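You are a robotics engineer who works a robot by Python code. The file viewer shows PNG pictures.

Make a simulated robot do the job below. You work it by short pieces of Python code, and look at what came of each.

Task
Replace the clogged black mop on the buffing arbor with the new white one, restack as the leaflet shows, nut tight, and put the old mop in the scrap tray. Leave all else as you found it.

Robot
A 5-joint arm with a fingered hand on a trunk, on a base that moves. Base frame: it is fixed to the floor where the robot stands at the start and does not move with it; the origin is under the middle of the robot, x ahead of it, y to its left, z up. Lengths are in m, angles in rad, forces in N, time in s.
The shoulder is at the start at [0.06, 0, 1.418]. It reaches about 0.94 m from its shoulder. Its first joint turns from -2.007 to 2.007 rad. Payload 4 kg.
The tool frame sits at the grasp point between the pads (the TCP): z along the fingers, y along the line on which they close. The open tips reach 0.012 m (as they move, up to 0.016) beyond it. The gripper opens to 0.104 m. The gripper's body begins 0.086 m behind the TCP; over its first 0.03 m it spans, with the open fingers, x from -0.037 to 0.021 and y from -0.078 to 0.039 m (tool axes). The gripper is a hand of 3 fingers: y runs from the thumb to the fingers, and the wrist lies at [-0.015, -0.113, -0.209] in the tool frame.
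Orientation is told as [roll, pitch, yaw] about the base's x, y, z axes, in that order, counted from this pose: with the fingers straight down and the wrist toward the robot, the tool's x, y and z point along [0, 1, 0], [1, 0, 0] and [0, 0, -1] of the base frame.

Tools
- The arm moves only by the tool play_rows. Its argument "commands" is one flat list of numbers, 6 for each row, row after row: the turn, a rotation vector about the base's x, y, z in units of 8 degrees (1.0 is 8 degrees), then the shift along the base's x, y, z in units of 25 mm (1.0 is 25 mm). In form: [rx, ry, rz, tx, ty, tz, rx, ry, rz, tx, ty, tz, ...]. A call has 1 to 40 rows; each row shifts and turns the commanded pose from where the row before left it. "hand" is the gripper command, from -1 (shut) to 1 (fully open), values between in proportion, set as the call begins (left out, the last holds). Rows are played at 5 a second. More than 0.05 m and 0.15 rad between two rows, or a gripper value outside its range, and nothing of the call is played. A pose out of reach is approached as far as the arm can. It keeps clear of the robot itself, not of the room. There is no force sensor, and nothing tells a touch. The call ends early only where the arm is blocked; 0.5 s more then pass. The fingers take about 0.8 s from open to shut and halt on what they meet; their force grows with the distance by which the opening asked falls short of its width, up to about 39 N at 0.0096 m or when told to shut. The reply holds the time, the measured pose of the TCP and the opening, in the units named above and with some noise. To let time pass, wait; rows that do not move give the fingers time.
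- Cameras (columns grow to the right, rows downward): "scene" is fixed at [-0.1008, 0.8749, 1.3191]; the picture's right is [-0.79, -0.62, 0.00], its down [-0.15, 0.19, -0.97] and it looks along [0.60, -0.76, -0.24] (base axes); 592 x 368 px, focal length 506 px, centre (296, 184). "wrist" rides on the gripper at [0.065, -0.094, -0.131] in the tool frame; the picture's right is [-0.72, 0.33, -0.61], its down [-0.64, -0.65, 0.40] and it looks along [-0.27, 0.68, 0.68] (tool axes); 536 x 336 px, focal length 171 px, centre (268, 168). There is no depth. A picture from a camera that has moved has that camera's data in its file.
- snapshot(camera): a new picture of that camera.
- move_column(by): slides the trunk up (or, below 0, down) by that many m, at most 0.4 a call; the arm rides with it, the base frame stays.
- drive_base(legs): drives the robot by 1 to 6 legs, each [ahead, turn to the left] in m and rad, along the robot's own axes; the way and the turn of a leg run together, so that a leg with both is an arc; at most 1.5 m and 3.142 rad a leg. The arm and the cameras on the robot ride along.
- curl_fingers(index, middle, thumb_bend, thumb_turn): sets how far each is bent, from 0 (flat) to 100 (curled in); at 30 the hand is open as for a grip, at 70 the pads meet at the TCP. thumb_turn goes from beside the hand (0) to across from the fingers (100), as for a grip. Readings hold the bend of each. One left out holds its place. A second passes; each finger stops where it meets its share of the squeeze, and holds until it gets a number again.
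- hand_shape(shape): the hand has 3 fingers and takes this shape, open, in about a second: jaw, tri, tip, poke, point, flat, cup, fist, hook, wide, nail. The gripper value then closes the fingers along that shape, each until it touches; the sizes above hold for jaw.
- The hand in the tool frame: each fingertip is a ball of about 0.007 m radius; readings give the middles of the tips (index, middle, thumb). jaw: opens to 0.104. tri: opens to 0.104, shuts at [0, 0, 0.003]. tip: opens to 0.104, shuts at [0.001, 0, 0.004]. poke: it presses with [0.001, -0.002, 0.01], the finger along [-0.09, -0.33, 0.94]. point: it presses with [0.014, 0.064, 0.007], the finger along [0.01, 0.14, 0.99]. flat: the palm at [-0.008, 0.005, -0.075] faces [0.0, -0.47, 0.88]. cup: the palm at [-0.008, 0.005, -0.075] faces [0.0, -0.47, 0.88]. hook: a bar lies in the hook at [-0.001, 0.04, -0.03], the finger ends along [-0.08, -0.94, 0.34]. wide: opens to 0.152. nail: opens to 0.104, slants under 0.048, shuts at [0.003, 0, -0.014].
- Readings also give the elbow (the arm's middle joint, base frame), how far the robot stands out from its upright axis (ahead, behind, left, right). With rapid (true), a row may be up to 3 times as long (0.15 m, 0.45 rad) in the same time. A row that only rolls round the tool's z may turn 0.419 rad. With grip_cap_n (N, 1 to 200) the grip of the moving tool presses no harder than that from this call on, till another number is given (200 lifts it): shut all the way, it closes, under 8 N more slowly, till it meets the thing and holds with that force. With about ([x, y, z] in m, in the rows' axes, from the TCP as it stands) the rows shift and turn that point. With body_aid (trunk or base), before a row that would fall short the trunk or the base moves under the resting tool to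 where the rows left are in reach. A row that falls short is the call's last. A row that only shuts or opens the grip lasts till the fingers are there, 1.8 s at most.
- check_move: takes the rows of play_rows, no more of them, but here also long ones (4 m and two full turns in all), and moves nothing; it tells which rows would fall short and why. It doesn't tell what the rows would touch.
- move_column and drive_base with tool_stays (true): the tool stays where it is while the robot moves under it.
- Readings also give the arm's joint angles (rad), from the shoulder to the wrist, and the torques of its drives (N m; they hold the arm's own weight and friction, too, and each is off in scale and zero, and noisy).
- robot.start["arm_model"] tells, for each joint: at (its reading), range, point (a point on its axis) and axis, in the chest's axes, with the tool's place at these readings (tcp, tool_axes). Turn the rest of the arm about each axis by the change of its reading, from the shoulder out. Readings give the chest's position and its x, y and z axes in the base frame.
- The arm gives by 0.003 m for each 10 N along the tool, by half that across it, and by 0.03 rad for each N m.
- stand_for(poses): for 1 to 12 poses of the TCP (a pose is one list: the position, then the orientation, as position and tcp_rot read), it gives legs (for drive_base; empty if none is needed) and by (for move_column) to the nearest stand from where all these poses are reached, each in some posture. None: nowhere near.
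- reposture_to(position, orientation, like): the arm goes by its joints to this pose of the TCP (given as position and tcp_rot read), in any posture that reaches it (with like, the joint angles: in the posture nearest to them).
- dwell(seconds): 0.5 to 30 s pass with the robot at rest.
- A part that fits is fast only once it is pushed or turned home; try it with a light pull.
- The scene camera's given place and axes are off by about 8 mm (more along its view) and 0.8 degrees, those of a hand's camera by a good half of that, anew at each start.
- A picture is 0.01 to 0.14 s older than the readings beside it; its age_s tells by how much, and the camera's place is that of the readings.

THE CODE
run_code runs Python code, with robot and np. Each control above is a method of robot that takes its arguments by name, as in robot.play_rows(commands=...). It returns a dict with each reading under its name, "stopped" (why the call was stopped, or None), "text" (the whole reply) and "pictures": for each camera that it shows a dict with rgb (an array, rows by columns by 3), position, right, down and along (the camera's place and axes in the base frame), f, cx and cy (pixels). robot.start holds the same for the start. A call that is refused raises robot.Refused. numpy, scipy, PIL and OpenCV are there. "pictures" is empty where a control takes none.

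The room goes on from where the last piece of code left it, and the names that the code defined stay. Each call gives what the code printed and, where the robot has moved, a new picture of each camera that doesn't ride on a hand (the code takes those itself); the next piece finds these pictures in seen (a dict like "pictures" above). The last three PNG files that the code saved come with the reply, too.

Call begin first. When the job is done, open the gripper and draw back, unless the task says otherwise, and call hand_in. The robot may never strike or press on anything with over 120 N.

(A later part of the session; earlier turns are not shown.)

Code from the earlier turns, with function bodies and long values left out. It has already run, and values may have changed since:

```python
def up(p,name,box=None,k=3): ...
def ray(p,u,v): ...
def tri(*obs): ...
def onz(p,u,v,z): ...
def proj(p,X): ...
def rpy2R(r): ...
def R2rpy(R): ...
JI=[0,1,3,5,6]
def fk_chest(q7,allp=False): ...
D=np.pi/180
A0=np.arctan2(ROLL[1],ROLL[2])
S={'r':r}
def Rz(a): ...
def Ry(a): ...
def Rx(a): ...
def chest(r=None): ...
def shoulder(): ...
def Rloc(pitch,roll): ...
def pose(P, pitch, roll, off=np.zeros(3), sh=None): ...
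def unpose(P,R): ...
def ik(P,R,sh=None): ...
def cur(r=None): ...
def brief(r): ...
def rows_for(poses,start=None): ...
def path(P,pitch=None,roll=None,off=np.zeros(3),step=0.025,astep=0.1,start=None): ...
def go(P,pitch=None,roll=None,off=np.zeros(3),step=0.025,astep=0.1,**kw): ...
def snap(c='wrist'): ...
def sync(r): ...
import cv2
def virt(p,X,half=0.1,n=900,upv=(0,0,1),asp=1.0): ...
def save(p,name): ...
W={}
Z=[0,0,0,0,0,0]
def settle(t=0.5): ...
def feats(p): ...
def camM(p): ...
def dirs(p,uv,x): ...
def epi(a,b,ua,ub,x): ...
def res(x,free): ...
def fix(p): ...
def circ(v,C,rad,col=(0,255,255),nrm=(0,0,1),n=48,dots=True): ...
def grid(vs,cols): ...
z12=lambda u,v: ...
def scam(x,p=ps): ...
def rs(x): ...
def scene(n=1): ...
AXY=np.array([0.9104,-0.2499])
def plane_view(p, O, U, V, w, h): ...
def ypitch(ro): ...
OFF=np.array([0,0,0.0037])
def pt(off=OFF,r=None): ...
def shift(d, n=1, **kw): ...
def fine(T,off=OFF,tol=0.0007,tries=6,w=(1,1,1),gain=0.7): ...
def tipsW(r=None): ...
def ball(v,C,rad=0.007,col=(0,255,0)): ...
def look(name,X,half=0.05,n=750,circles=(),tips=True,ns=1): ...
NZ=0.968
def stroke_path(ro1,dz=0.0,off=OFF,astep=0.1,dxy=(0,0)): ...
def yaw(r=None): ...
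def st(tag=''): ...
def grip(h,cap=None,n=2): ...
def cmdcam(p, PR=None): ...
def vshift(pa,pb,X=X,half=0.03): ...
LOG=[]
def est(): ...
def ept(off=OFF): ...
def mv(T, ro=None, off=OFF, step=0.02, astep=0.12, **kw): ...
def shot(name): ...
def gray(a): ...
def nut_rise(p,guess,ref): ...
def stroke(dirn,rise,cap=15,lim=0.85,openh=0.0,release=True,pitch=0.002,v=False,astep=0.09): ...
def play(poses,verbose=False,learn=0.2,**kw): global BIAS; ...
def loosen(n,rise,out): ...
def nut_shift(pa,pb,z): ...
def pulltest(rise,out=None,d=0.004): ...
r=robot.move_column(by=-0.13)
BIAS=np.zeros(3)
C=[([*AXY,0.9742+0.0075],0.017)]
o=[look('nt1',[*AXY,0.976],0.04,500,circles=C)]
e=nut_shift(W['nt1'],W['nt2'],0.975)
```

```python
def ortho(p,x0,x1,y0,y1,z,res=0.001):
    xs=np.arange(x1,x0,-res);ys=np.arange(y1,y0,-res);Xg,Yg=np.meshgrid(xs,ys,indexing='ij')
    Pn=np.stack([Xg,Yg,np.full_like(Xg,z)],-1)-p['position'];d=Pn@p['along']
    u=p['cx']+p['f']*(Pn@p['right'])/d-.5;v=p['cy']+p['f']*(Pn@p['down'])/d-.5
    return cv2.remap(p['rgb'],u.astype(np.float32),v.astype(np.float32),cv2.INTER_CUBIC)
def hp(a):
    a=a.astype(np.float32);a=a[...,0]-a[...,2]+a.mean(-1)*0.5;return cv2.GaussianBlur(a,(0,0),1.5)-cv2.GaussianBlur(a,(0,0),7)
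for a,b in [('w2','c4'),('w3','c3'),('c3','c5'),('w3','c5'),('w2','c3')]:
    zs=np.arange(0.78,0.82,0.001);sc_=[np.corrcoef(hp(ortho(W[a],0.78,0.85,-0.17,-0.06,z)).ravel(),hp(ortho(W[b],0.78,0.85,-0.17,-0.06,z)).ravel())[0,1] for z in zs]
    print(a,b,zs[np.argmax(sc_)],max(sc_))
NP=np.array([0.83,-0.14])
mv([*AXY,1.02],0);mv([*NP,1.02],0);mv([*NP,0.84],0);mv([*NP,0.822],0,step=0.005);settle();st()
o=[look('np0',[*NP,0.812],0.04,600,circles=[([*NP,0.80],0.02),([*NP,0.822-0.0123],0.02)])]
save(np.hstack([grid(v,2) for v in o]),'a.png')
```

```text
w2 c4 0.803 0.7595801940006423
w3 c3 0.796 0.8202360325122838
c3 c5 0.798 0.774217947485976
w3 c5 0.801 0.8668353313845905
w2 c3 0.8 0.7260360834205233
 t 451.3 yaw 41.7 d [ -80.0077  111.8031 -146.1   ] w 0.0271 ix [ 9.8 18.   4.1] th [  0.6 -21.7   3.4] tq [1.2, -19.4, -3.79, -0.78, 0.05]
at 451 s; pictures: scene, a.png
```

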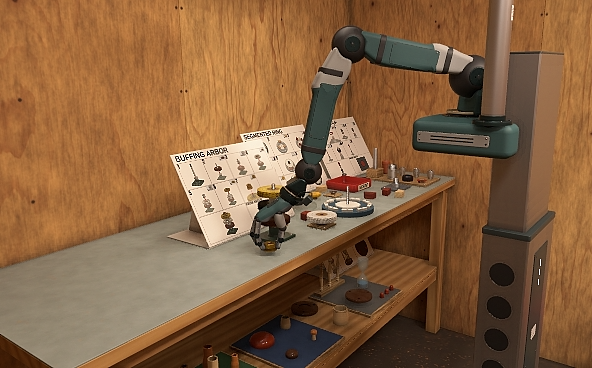

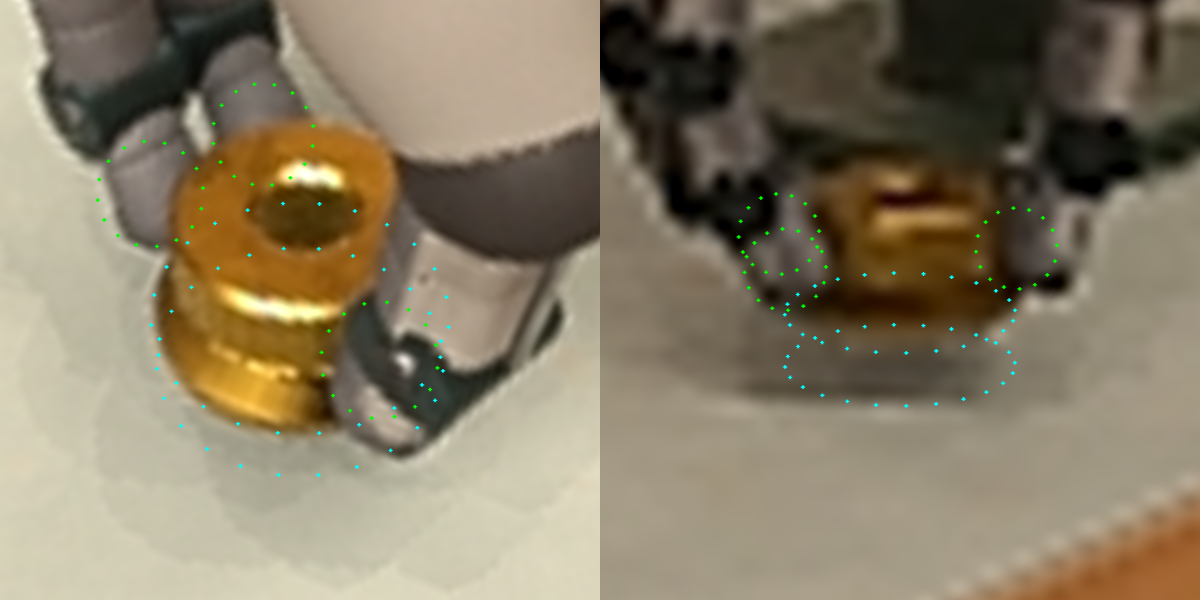

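```python
def tq(n=3):
    a=[S['r']['joint torques']]
    for i in range(n-1): S['r']=robot.play_rows(commands=Z);a.append(S['r']['joint torques'])
    return np.mean(a,0)[JI]
def lower(zend,step=0.001,thr=1.8,xy=None,v=True):
    # steps down; stops when the shoulder is unloaded by a contact
    p=ept();xy=p[:2] if xy is None else xy;z=p[2];ts=[]
    while z>zend+1e-6:
        z=max(zend,z-step);mv([*xy,z],learn=0);t=tq();ts.append(t)
        if v: print('   z %.4f read %.4f'%(z,pt()[2]),t)
        if len(ts)>=3:
            b=np.median(np.array(ts[:max(2,len(ts)-2)]),0)
            if t[1]-b[1]>thr: return z,True
    return z,False
print(lower(0.809,0.0013))
```

```text
z 0.8206 read 0.8215 [  1.2067 -18.7933  -3.8267  -0.7567   0.05  ]
   z 0.8193 read 0.8216 [  1.13   -19.1567  -3.9267  -0.76     0.0433]
   z 0.8180 read 0.8200 [  1.24   -19.36    -3.9267  -0.8267   0.0667]
   z 0.8167 read 0.8189 [  1.2233 -19.14    -3.8733  -0.7567   0.0533]
   z 0.8154 read 0.8168 [  1.1533 -19.28    -3.9767  -0.8067   0.03  ]
   z 0.8141 read 0.8161 [  1.46   -19.29    -3.9133  -0.8233   0.02  ]
   z 0.8128 read 0.8126 [  1.3233 -19.3433  -3.89    -0.8033   0.0367]
   z 0.8115 read 0.8123 [  1.08   -19.13    -4.15    -0.7667   0.0333]
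   z 0.8102 read 0.8111 [  1.3233 -19.1467  -4.0567  -0.7633   0.0367]
   z 0.8090 read 0.8105 [  1.3933 -18.68    -3.3567  -0.6867   0.0567]
(0.809, False)
at 463 s; pictures: scene
```

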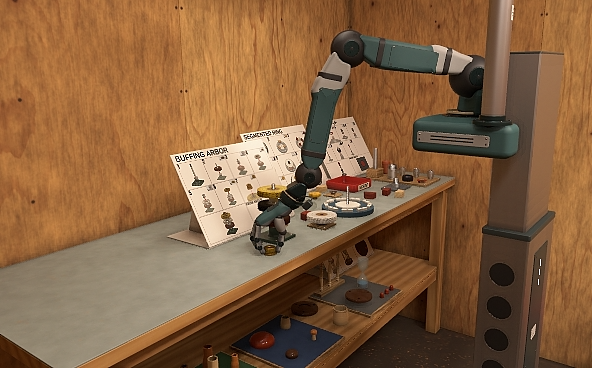

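```python
mv([*NP,0.8082],learn=0);print(tq(),pt())
settle();o=[look('np1',[*NP,0.812],0.04,500,circles=[([*NP,0.80],0.02)])]
grip(0.05,None,3);settle();o.append(look('np2',[*NP,0.812],0.04,500,circles=[([*NP,0.80],0.02)]))
mv([*NP,0.85],step=0.01);settle();o.append(look('np3',[*NP,0.812],0.04,500,circles=[([*NP,0.80],0.02)]))
mv([*NP,1.03],step=0.03)
save(np.hstack([grid(v,1) for v in o]),'a.png');print(BIAS*1000)
```

```text
[  1.3167 -16.8333  -2.09    -0.11    -0.0167] [ 0.8294 -0.1391  0.8101]
[-1.7  -0.03 -0.47]
at 470 s; pictures: scene, a.png
```

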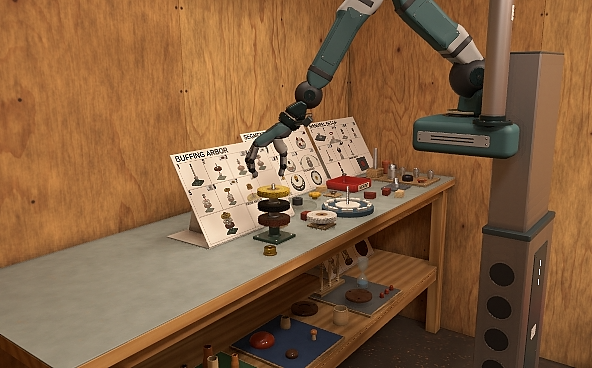

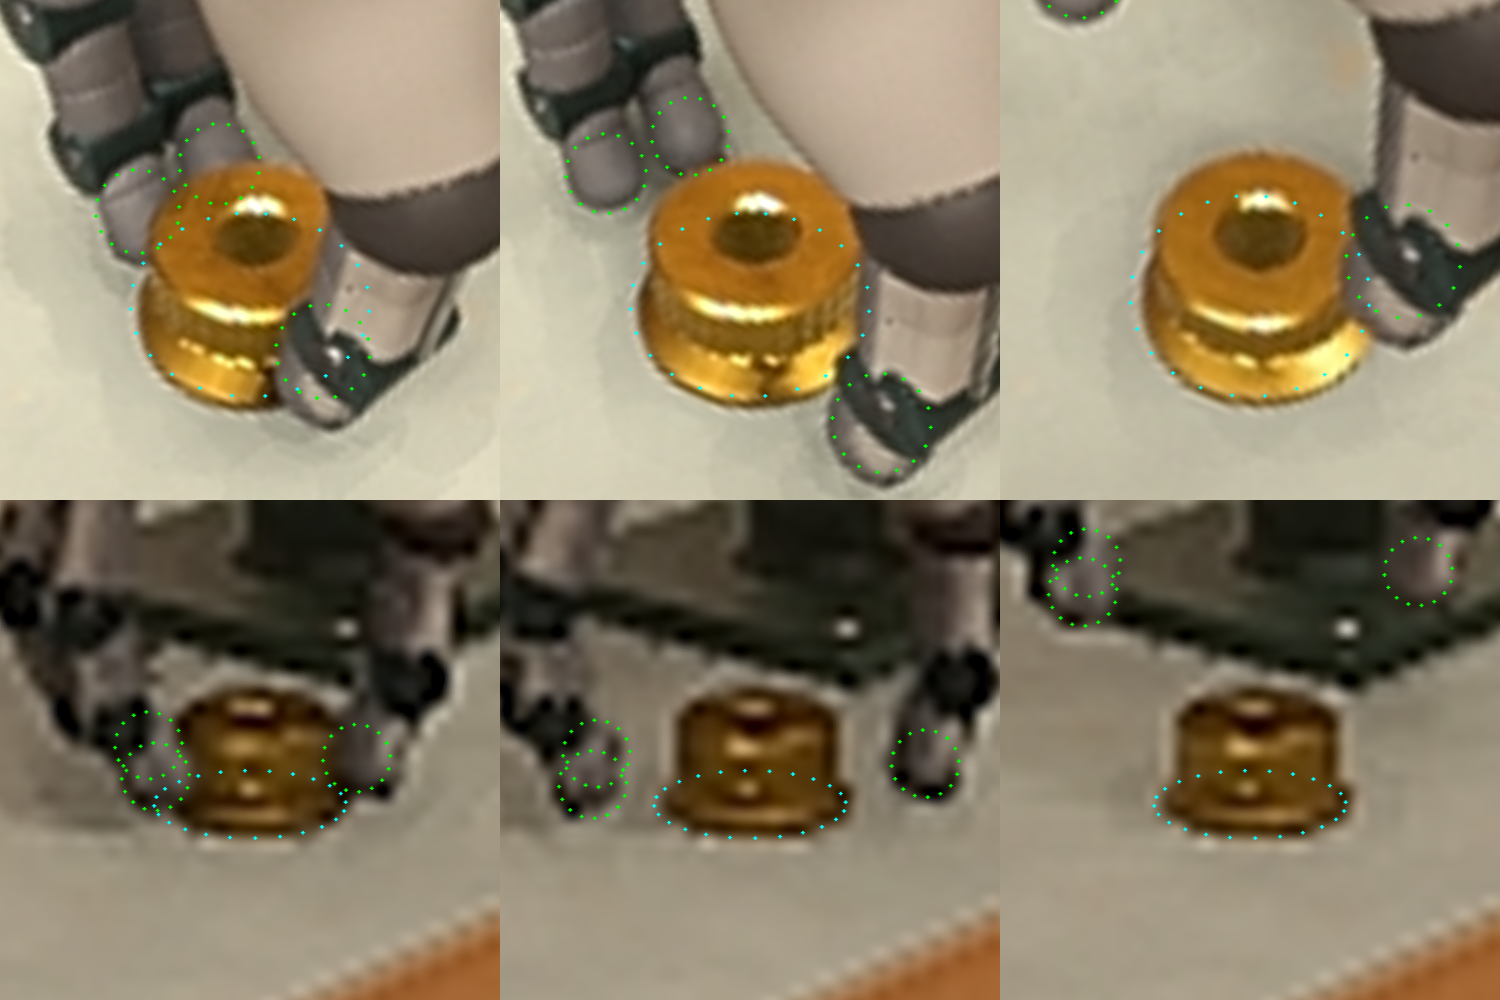

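```python
OFM=np.array([-0.001,0,0.0035])
S['r']=robot.hand_shape(shape='wide');grip(0.62,None,2);print(S['r']['fingertips'],S['r']['grip_width'])
mv([*AXY,1.03],0,OFM)
o=[]
for z in (1.01,0.99):
    mv([*AXY,z],0,OFM,step=0.01);settle();o.append(look(f'y_{z}',[*AXY,0.96],0.07,600,circles=[([*AXY,0.971],0.005),([*AXY,0.955],0.05)]))
mv([*AXY,0.9485],0,OFM,step=0.008);settle();o.append(look('y0',[*AXY,0.96],0.07,600,circles=[([*AXY,0.971],0.005),([*AXY,0.955],0.05)]))
save(np.hstack([grid(v,1) for v in o]),'a.png');print(BIAS*1000,tq())
```

```text
[[0.0066, 0.0687, -0.0025], [-0.0112, 0.0687, -0.0021], [0.0011, -0.0687, -0.0031]] 0.1248
[-2.2088 -0.1787 -0.19  ] [  1.4    -17.2067  -4.45    -0.6533   0.0267]
at 480 s; pictures: scene, a.png
```

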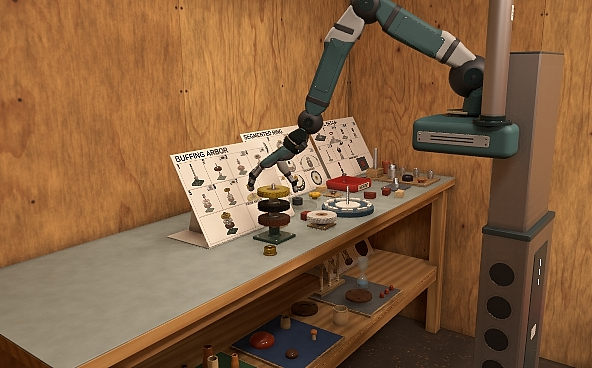

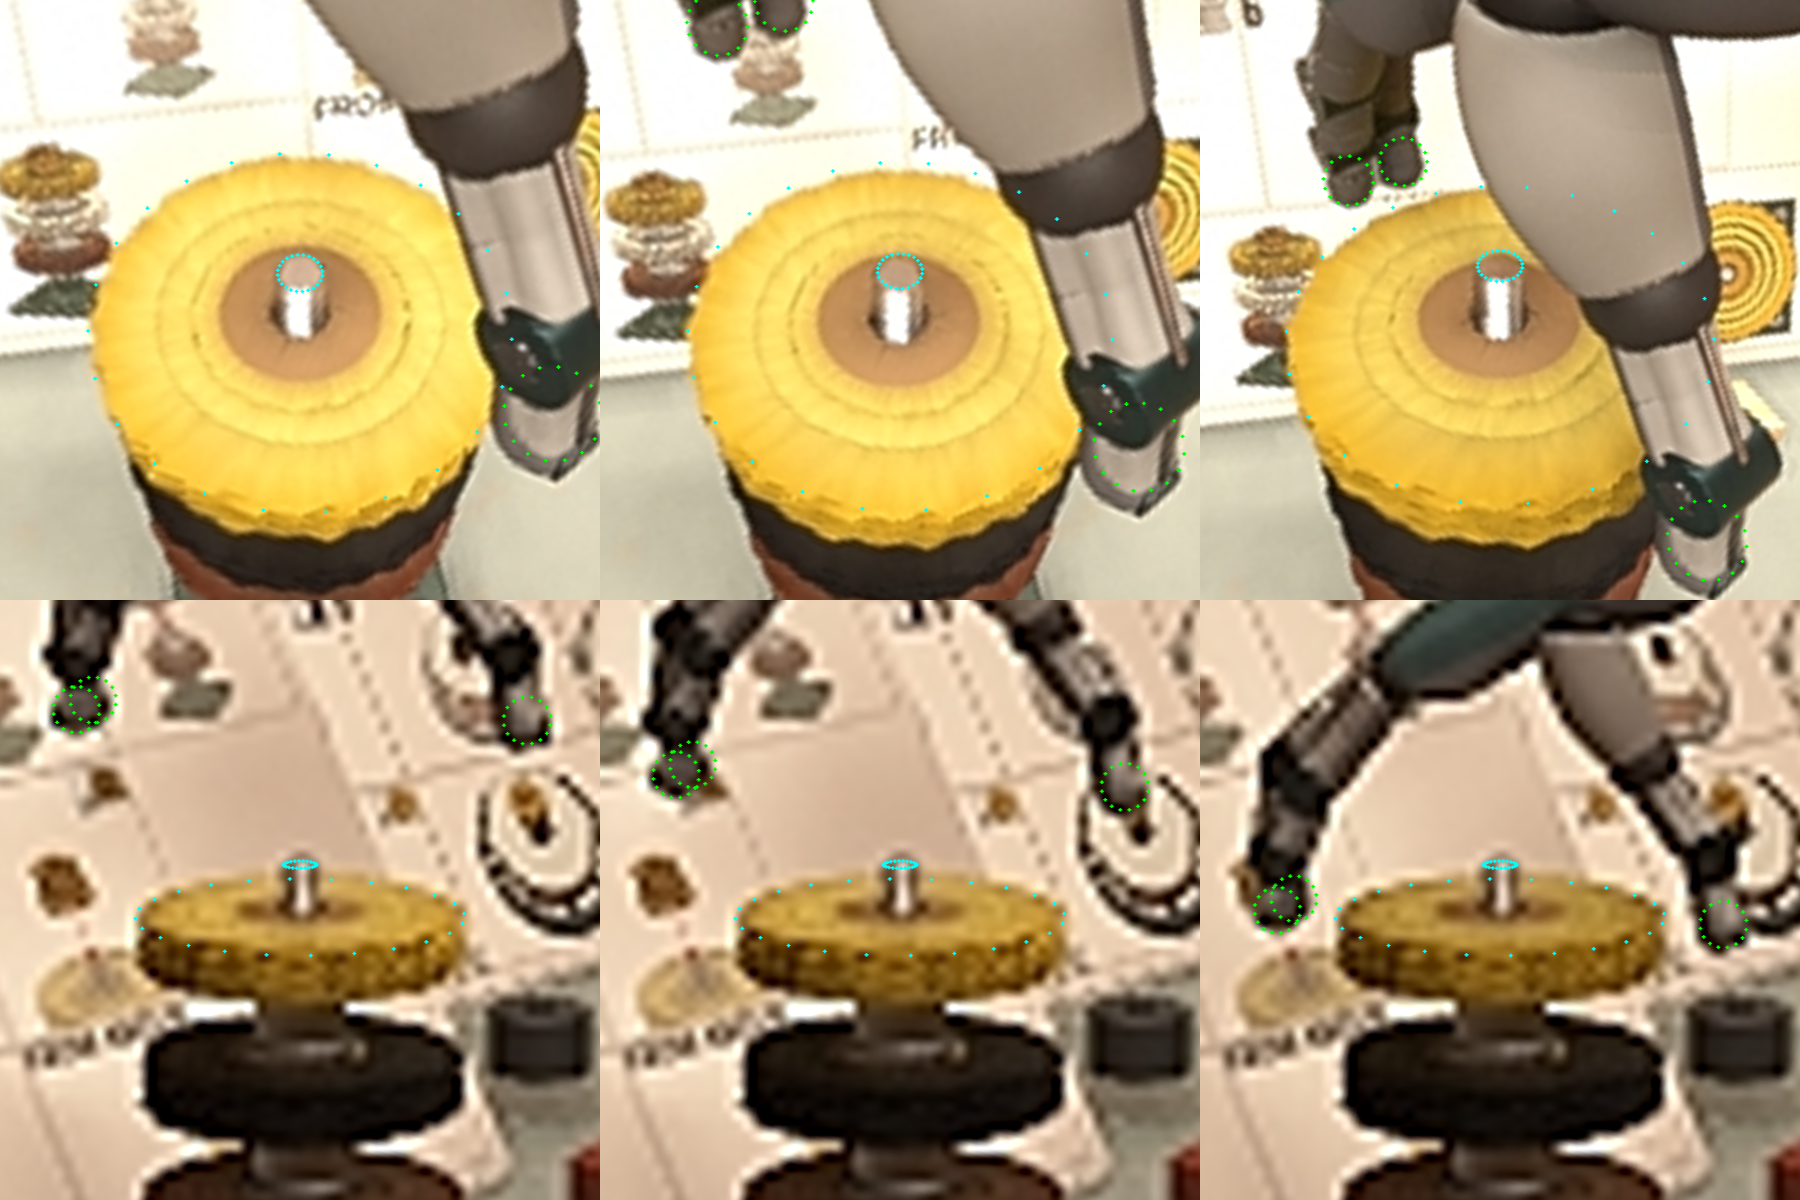

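```python
def hs(tag=''):
    r=S['r'];print(tag,'w',r['grip_width'],'tips',(np.array(r['fingertips'])*1000).round(1).tolist(),'tq',tq())
def lift(zend,step=0.002,thr=3.0,off=OFF,v=True):
    p=ept(off);xy=p[:2];z=p[2];ts=[tq()]
    while z<zend-1e-6:
        z=min(zend,z+step);mv([*xy,z],off=off,learn=0);t=tq(2);ts.append(t)
        if v: print('   z %.4f read %.4f'%(z,pt(off)[2]),t)
        if ts[0][1]-t[1]>thr: print('drag!');return z,False
    return z,True
grip(0.42,12,2);hs('near');grip(-1,12,4);hs('grip');settle()
CY=[([*AXY,0.971],0.005),([*AXY,0.955],0.05)]
o=[look('y1',[*AXY,0.96],0.07,600,circles=CY)]
z,ok=lift(0.9485+0.012,0.003,off=OFM);settle();o.append(look('y2',[*AXY,0.96],0.07,600,circles=CY))
if ok:
    z,ok=lift(0.9485+0.042,0.005,off=OFM);settle();o.append(look('y3',[*AXY,0.975],0.07,600,circles=CY));hs('up')
save(np.hstack([grid(v,1) for v in o]),'a.png')
```

```text
near w 0.1083 tips [[6.1, 60.1, 2.4], [-11.5, 60.7, 2.8], [-0.1, -61.1, 1.1]] tq [  1.2367 -17.16    -4.54    -0.6      0.0333]
grip w 0.0932 tips [[6.7, 56.1, 4.6], [-11.0, 52.7, 4.2], [-0.1, -56.9, 2.9]] tq [  0.97   -16.66    -4.4267  -0.7067   0.0333]
   z 0.9515 read 0.9515 [  1.24  -18.135  -4.985  -0.77    0.025]
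   z 0.9545 read 0.9551 [  1.275 -17.85   -5.085  -0.815   0.07 ]
   z 0.9575 read 0.9591 [  2.17  -17.665  -5.495  -0.85   -0.02 ]
   z 0.9605 read 0.9611 [  1.65  -17.36   -5.335  -0.92    0.03 ]
   z 0.9655 read 0.9668 [  1.24  -17.68   -5.295  -0.755   0.085]
   z 0.9705 read 0.9715 [  1.76 -17.27  -5.6   -1.03   0.03]
   z 0.9755 read 0.9762 [  2.115 -17.22   -5.655  -0.96    0.005]
   z 0.9805 read 0.9807 [  1.445 -16.965  -5.55   -0.805   0.   ]
   z 0.9855 read 0.9852 [  1.29  -16.02   -5.105  -0.685   0.015]
   z 0.9905 read 0.9915 [  1.28  -16.92   -5.37   -0.685   0.055]
up w 0.0947 tips [[6.1, 56.7, 4.1], [-10.9, 53.4, 4.6], [0.0, -55.1, 2.4]] tq [  1.33   -16.6733  -5.1533  -0.6933   0.0333]
at 497 s; pictures: scene, a.png
```

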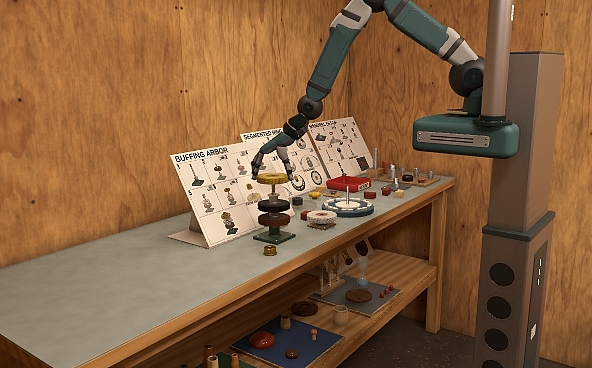

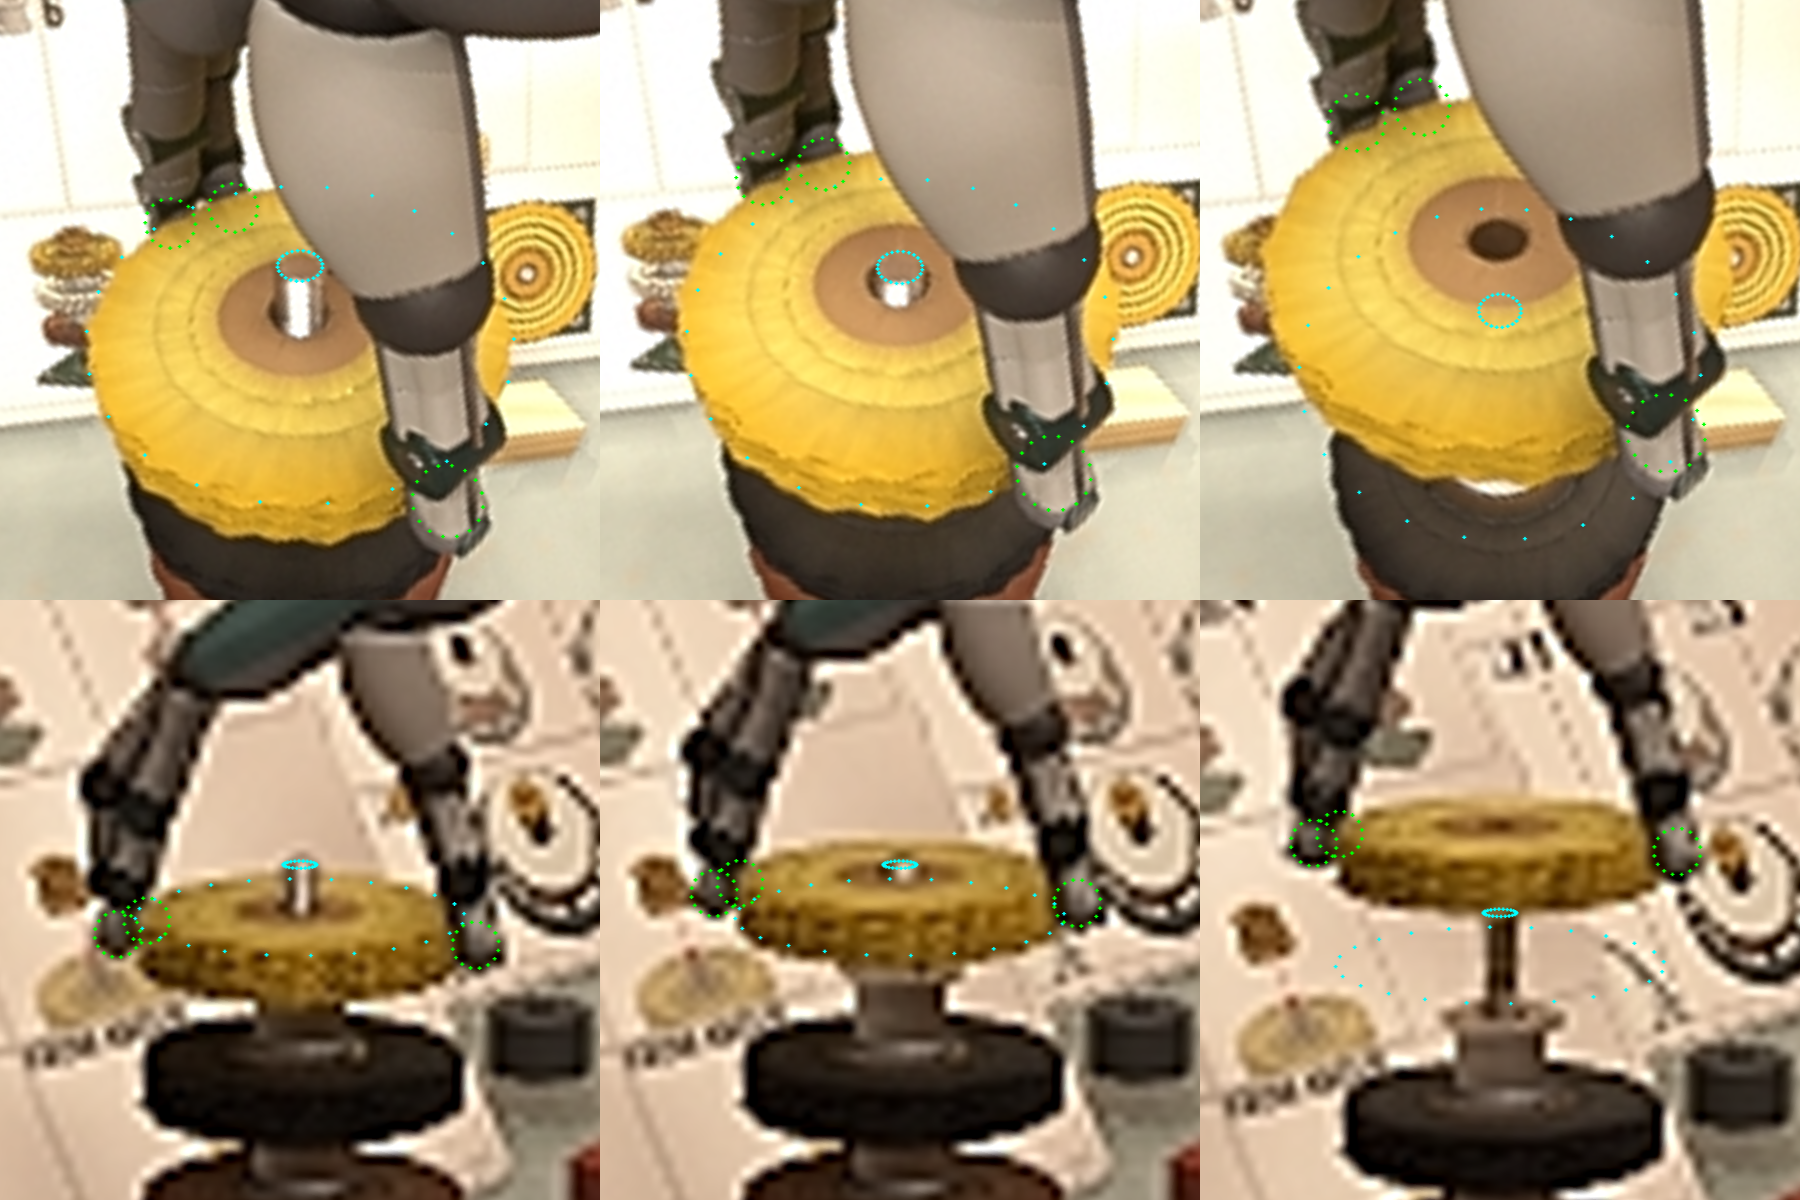

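```python
def tv(p,half=0.07,n=500):
    # view in the tool frame, level
    P,R=p['est'];return virt(p,P+R@np.array([0,0,0.0]),half,n,upv=-R[:,2])
mv([*AXY,1.01],0,OFM,step=0.005);settle();shot('y4');hs()
o=[tv(W[n]) for n in ('y1','y2','y3','y4')]
save(grid(o,2),'a.png')
```

```text
w 0.0958 tips [[6.8, 56.2, 2.9], [-10.9, 53.4, 4.6], [-1.1, -55.8, 2.8]] tq [  1.3333 -16.32    -5.5767  -0.6867   0.03  ]
at 499 s; pictures: scene, a.png
```

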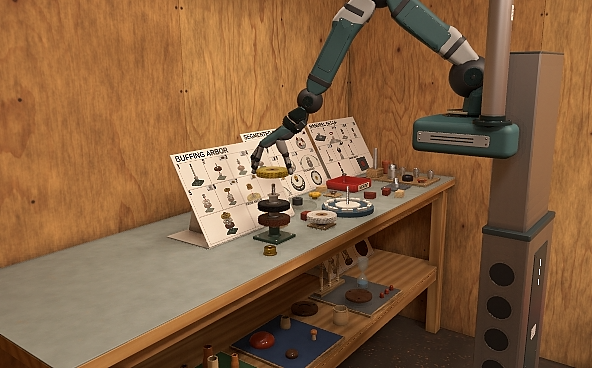

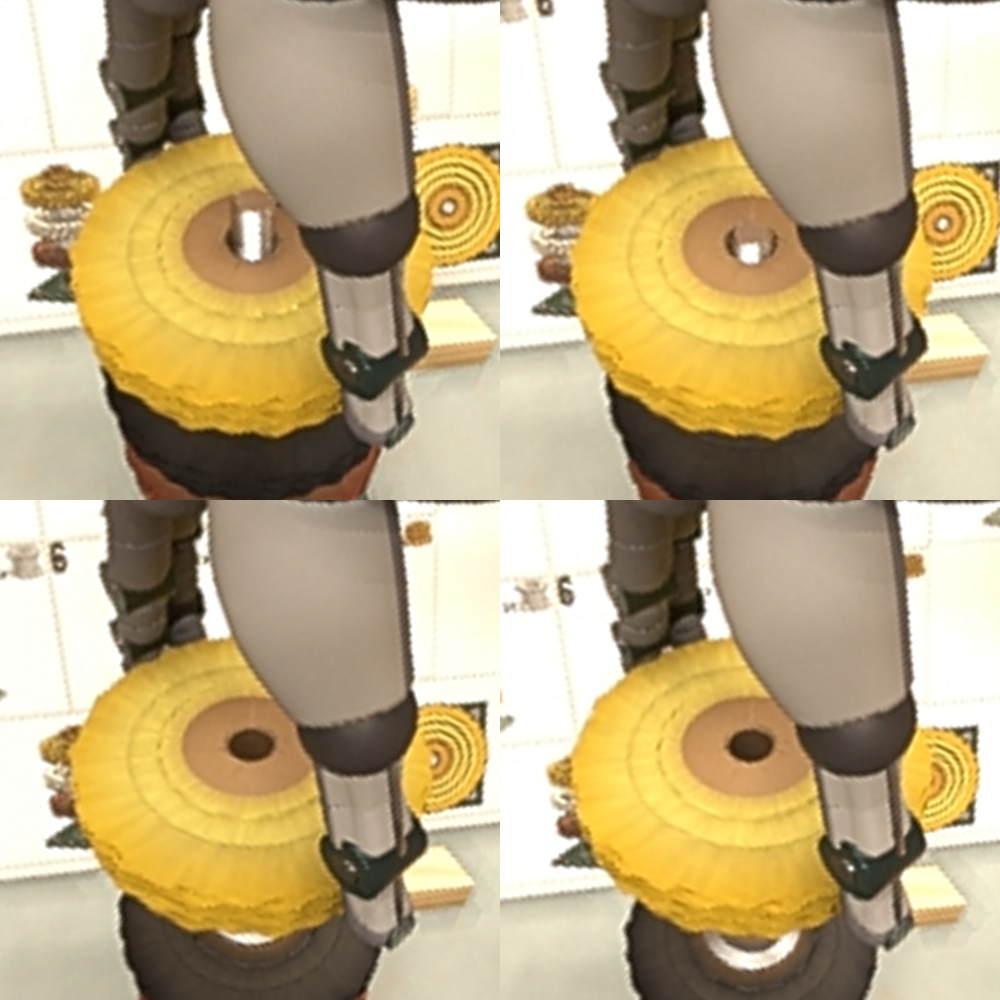

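```python
YP=np.array([0.90,-0.05])
mv([*YP,1.01],0,OFM,step=0.018);mv([*YP,0.83],0,OFM,step=0.018);mv([*YP,0.822],0,OFM,step=0.005);settle();shot('y5');hs()
def lower(zend,step=0.001,thr=1.5,off=OFF,v=True):
    p=ept(off);xy=p[:2];z=p[2];ts=[]
    while z>zend+1e-6:
        z=max(zend,z-step);mv([*xy,z],off=off,learn=0);t=tq();ts.append(t)
        if v: print('   z %.4f read %.4f'%(z,pt(off)[2]),t)
        if len(ts)>=2:
            b=np.median(np.array(ts[:max(1,len(ts)-2)]),0)
            if (t[1]-b[1]+t[2]-b[2])/2>thr: return z,True
    return z,False
print(lower(0.809,0.0012,off=OFM));settle()
o=look('y6',[*YP,0.815],0.07,600,circles=[([*YP,0.817],0.05)]);save(grid(o+[tv(W['y5'],n=600),tv(W['y6'],n=600)],2),'a.png')
```

```text
w 0.0958 tips [[5.9, 55.7, 4.1], [-10.9, 53.4, 4.6], [-1.1, -55.8, 2.8]] tq [  1.3033 -21.4633  -5.99    -0.7      0.02  ]
   z 0.8205 read 0.8218 [  0.9933 -21.3     -6.1167  -0.6533   0.03  ]
   z 0.8193 read 0.8193 [  1.44   -21.5867  -5.89    -0.7433  -0.0133]
   z 0.8181 read 0.8170 [  1.3133 -21.6067  -5.86    -0.74     0.0233]
   z 0.8169 read 0.8176 [  1.0533 -21.2667  -5.9933  -0.7      0.05  ]
   z 0.8157 read 0.8156 [  1.3067 -21.19    -6.1033  -0.71     0.0533]
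   z 0.8145 read 0.8134 [  1.25   -21.2667  -5.8867  -0.7267   0.0367]
   z 0.8133 read 0.8138 [  1.1967 -21.3033  -6.0233  -0.74     0.0367]
   z 0.8121 read 0.8122 [  1.2833 -21.3067  -5.9233  -0.7333   0.06  ]
   z 0.8109 read 0.8115 [  1.2533 -21.49    -5.9933  -0.7267   0.0233]
   z 0.8097 read 0.8096 [  1.53   -21.4133  -5.5667  -0.6433   0.02  ]
   z 0.8090 read 0.8100 [  1.7433 -19.3767  -4.6333  -0.2333  -0.05  ]
(0.809, True)
at 520 s; pictures: scene, a.png
```

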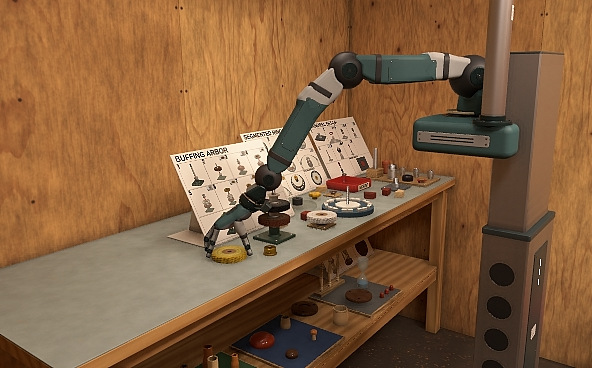

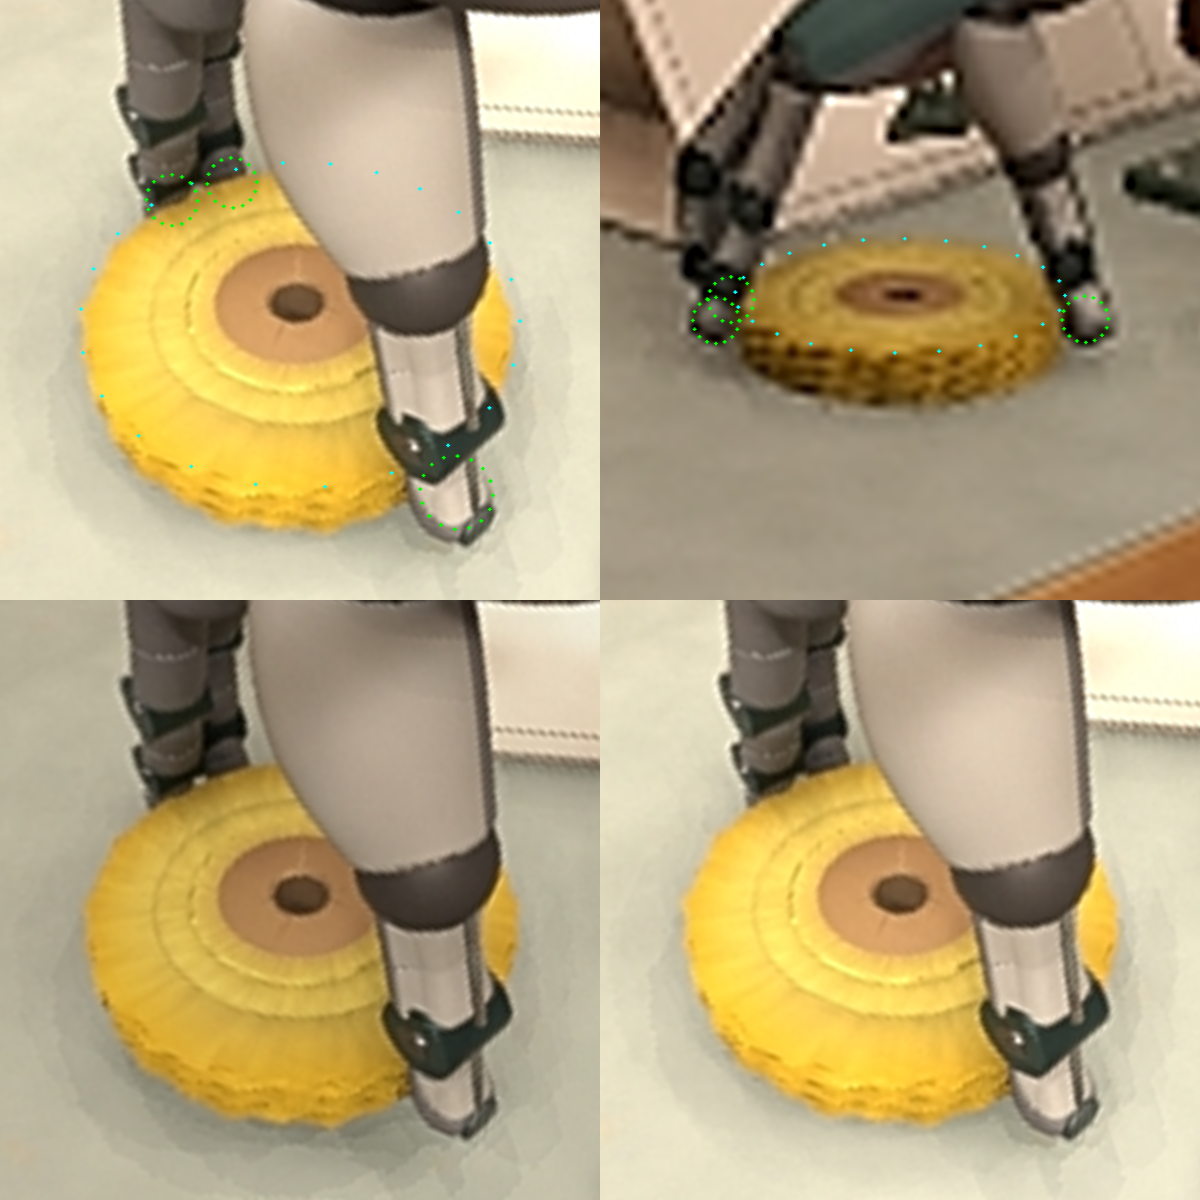

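```python
grip(0.62,None,3);mv([*YP,0.85],0,OFM,step=0.01);settle();shot('y7');mv([*YP,1.03],0,OFM,step=0.03)
S['r']=robot.hand_shape(shape='tri');grip(0.15,None,2)
mv([*AXY,1.03],0,step=0.025);mv([*AXY,0.99],0,step=0.01);mv([*AXY,0.96],0,step=0.01);settle()
CS=[([*AXY,0.971],0.005),([*AXY,0.938],0.018),([*AXY,0.9125],0.018)]
o=[look('s0',[*AXY,0.94],0.045,600,circles=CS,ns=3)]
mv([*AXY,0.96],-0.85);settle();o.append(look('s1',[*AXY,0.94],0.045,600,circles=CS))
mv([*AXY,0.96],0);mv([*AXY,0.926],0,step=0.008);settle();o.append(look('s2',[*AXY,0.94],0.045,600,circles=CS))
save(np.hstack([grid(v,1) for v in o]),'a.png');print(BIAS*1000)
```

```text
[-2.4012  0.56    0.1395]
at 539 s; pictures: scene, a.png
```

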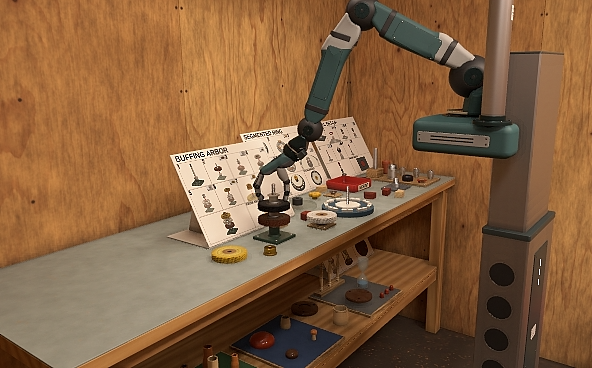

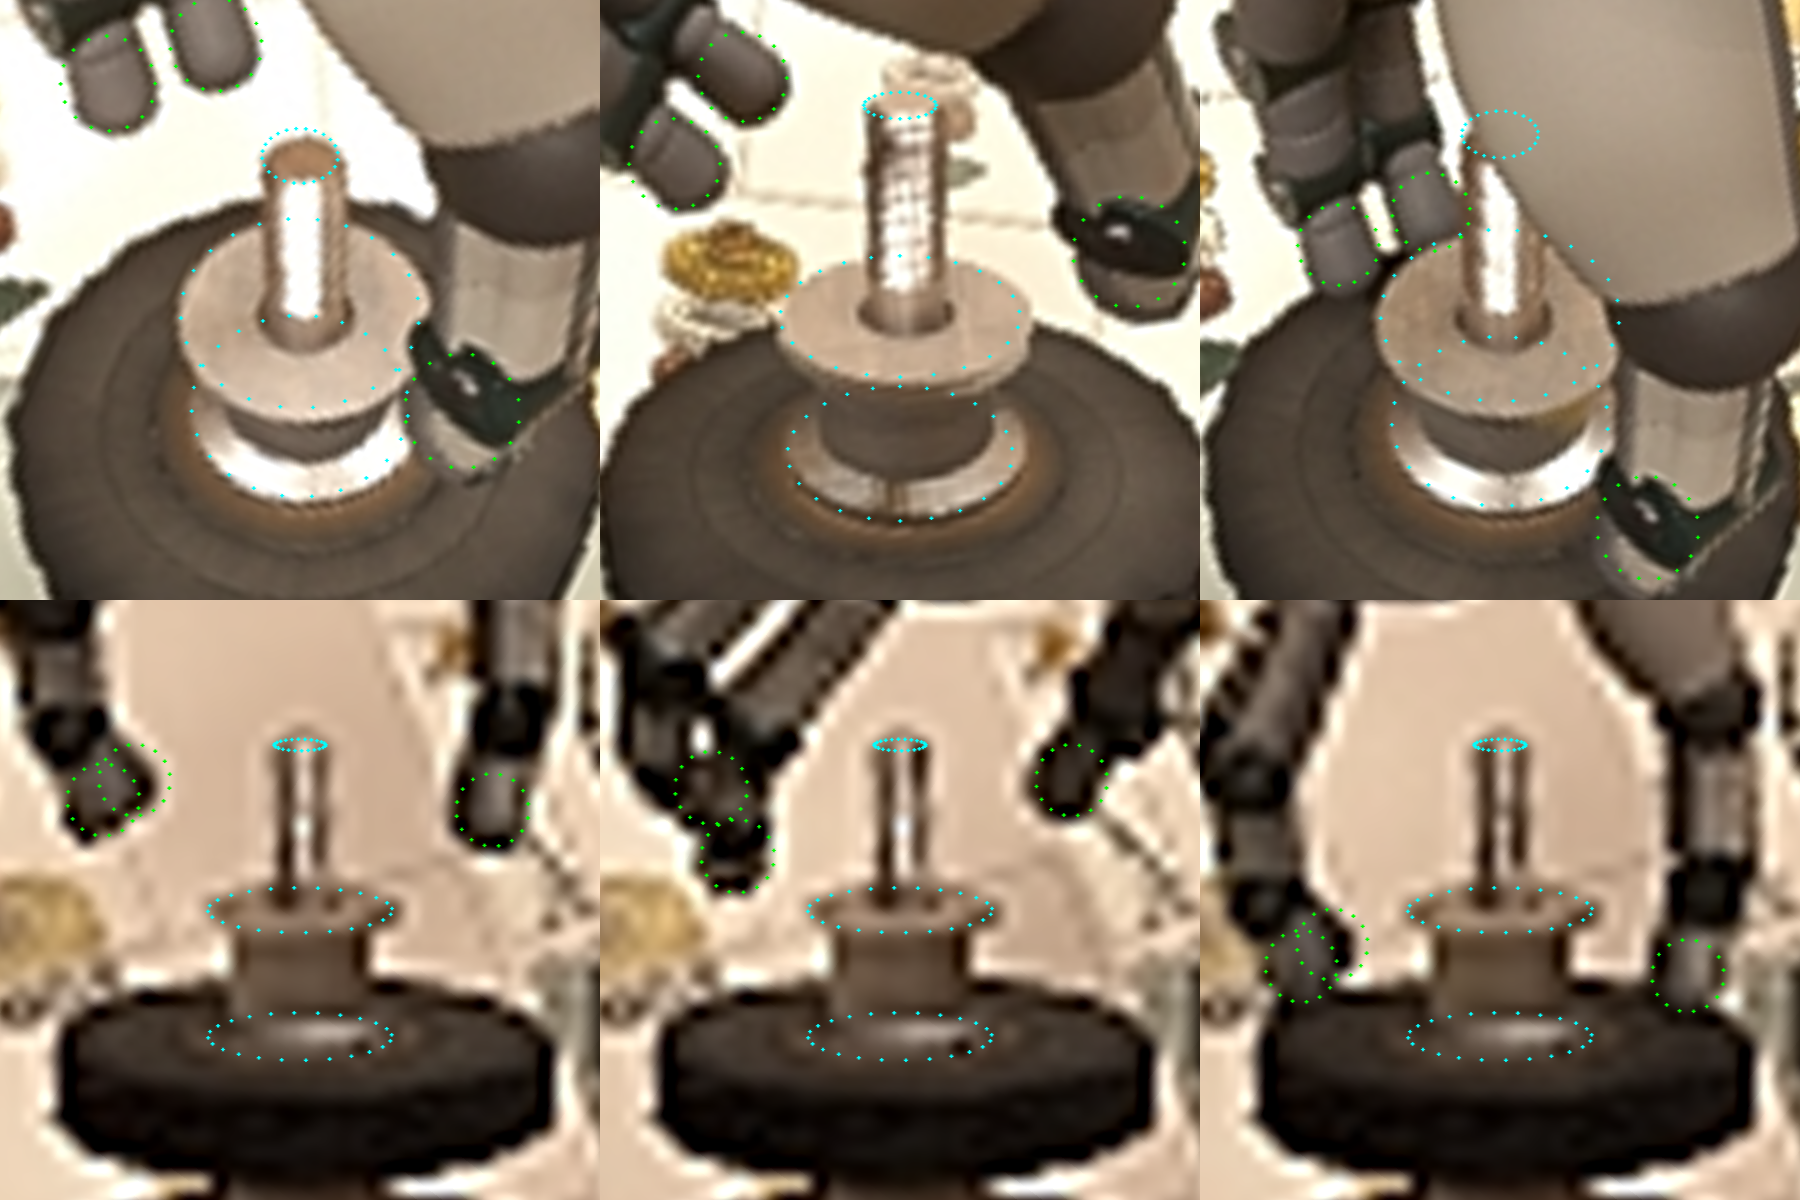

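```python
mv([*AXY,0.9255],0);grip(-1,10,4);hs('grip');settle()
o=[look('s3',[*AXY,0.94],0.045,600,circles=CS)]
z,ok=lift(0.9255+0.024,0.004);settle();o.append(look('s4',[*AXY,0.955],0.045,600,circles=CS))
if ok:
    z,ok=lift(0.9255+0.068,0.0055);settle();o.append(look('s5',[*AXY,0.985],0.045,600,circles=CS));hs('up')
save(np.hstack([grid(v,1) for v in o]),'a.png')
```

```text
grip w 0.0233 tips [[9.1, 15.0, 4.1], [-9.7, 17.9, 3.5], [-0.9, -22.0, 2.4]] tq [  1.44   -17.3833  -4.7567  -0.67     0.04  ]
   z 0.9295 read 0.9303 [  1.525 -18.18   -5.11   -0.835   0.04 ]
   z 0.9335 read 0.9326 [  2.43  -19.015  -6.01   -1.35    0.   ]
   z 0.9375 read 0.9381 [  2.205 -18.12   -5.68   -0.925  -0.005]
   z 0.9415 read 0.9422 [  2.01  -18.88   -5.46   -0.995   0.08 ]
   z 0.9455 read 0.9459 [  1.82  -17.945  -5.225  -0.925   0.055]
   z 0.9495 read 0.9502 [  2.41  -18.88   -6.205  -1.135   0.025]
   z 0.9550 read 0.9542 [  2.555 -18.565  -5.655  -0.965   0.02 ]
   z 0.9605 read 0.9610 [  1.635 -18.44   -5.915  -1.155   0.065]
   z 0.9660 read 0.9655 [  2.81  -17.67   -5.785  -0.96   -0.06 ]
   z 0.9715 read 0.9709 [  1.665 -16.51   -5.25   -0.75    0.01 ]
   z 0.9770 read 0.9765 [  1.43  -17.205  -5.44   -0.725   0.02 ]
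   z 0.9825 read 0.9828 [  1.19  -16.7    -4.905  -0.62    0.035]
   z 0.9880 read 0.9886 [  1.19  -16.675  -5.04   -0.665   0.005]
   z 0.9935 read 0.9927 [  1.23 -16.34  -5.3   -0.64   0.01]
up w 0.0232 tips [[7.6, 16.4, 4.3], [-7.3, 16.9, 5.0], [0.1, -20.9, 1.8]] tq [  1.2533 -16.7167  -5.2533  -0.69     0.0267]
at 560 s; pictures: scene, a.png
```

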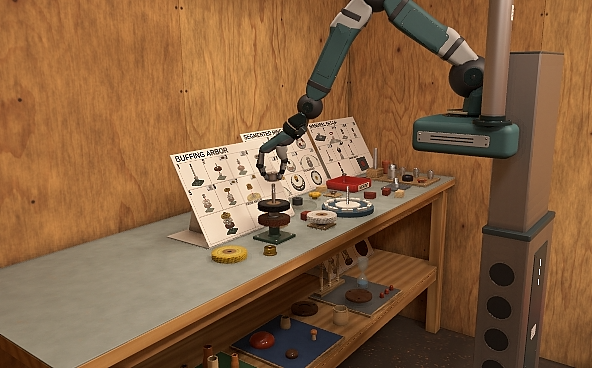

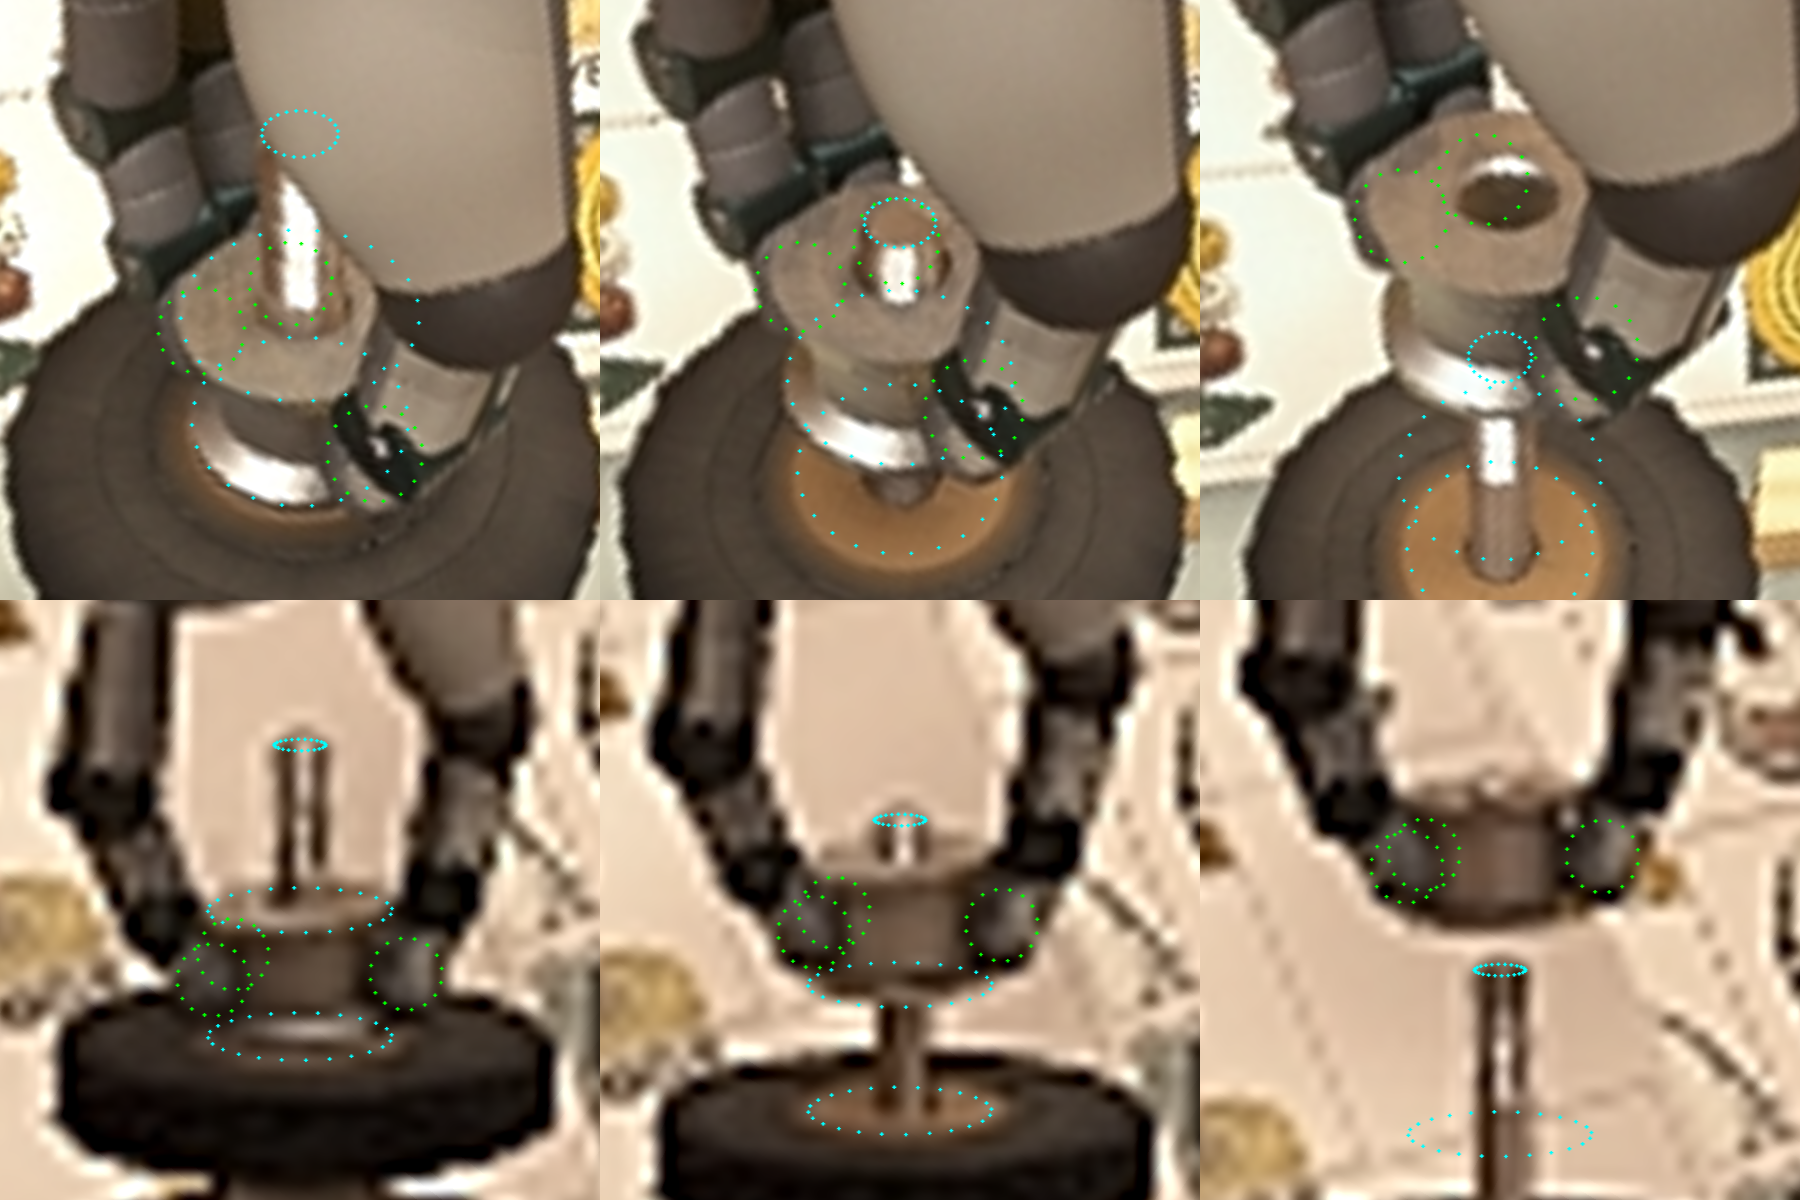

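```python
SP=np.array([0.808,-0.345])
mv([*AXY,1.01],0,step=0.01);mv([*SP,1.01],0);mv([*SP,0.835],0);mv([*SP,0.821],0,step=0.005);settle();shot('s6')
print(lower(0.808,0.0012));settle()
CP=[([*SP,0.8255],0.018),([*SP,0.80],0.018)]
o=[look('s7',[*SP,0.815],0.045,500,circles=CP)]
save(np.hstack([grid(v,2) for v in o]),'a.png')
```

```text
z 0.8196 read 0.8193 [  1.1267 -15.7567  -0.7833  -0.7      0.03  ]
   z 0.8184 read 0.8173 [  1.1233 -15.9633  -1.07    -0.6867   0.0467]
   z 0.8172 read 0.8155 [  1.2567 -15.69    -0.98    -0.7167   0.0267]
   z 0.8160 read 0.8154 [  1.3067 -15.9633  -0.9933  -0.68     0.01  ]
   z 0.8148 read 0.8150 [  1.1167 -15.7967  -0.7933  -0.6867   0.02  ]
   z 0.8136 read 0.8132 [  1.2567 -16.0967  -1.0467  -0.7133   0.0433]
   z 0.8124 read 0.8107 [  1.25   -15.9867  -0.7833  -0.6633  -0.0133]
   z 0.8112 read 0.8102 [  1.35   -14.8167  -0.5733  -0.3633   0.    ]
   z 0.8100 read 0.8101 [  1.56   -14.38    -0.5467  -0.3067  -0.0067]
   z 0.8088 read 0.8112 [  1.8467 -13.6433  -0.5367  -0.1033  -0.0067]
   z 0.8080 read 0.8109 [  1.9067 -12.6367  -0.1967   0.1667  -0.0567]
(0.808, True)
at 579 s; pictures: scene, a.png
```

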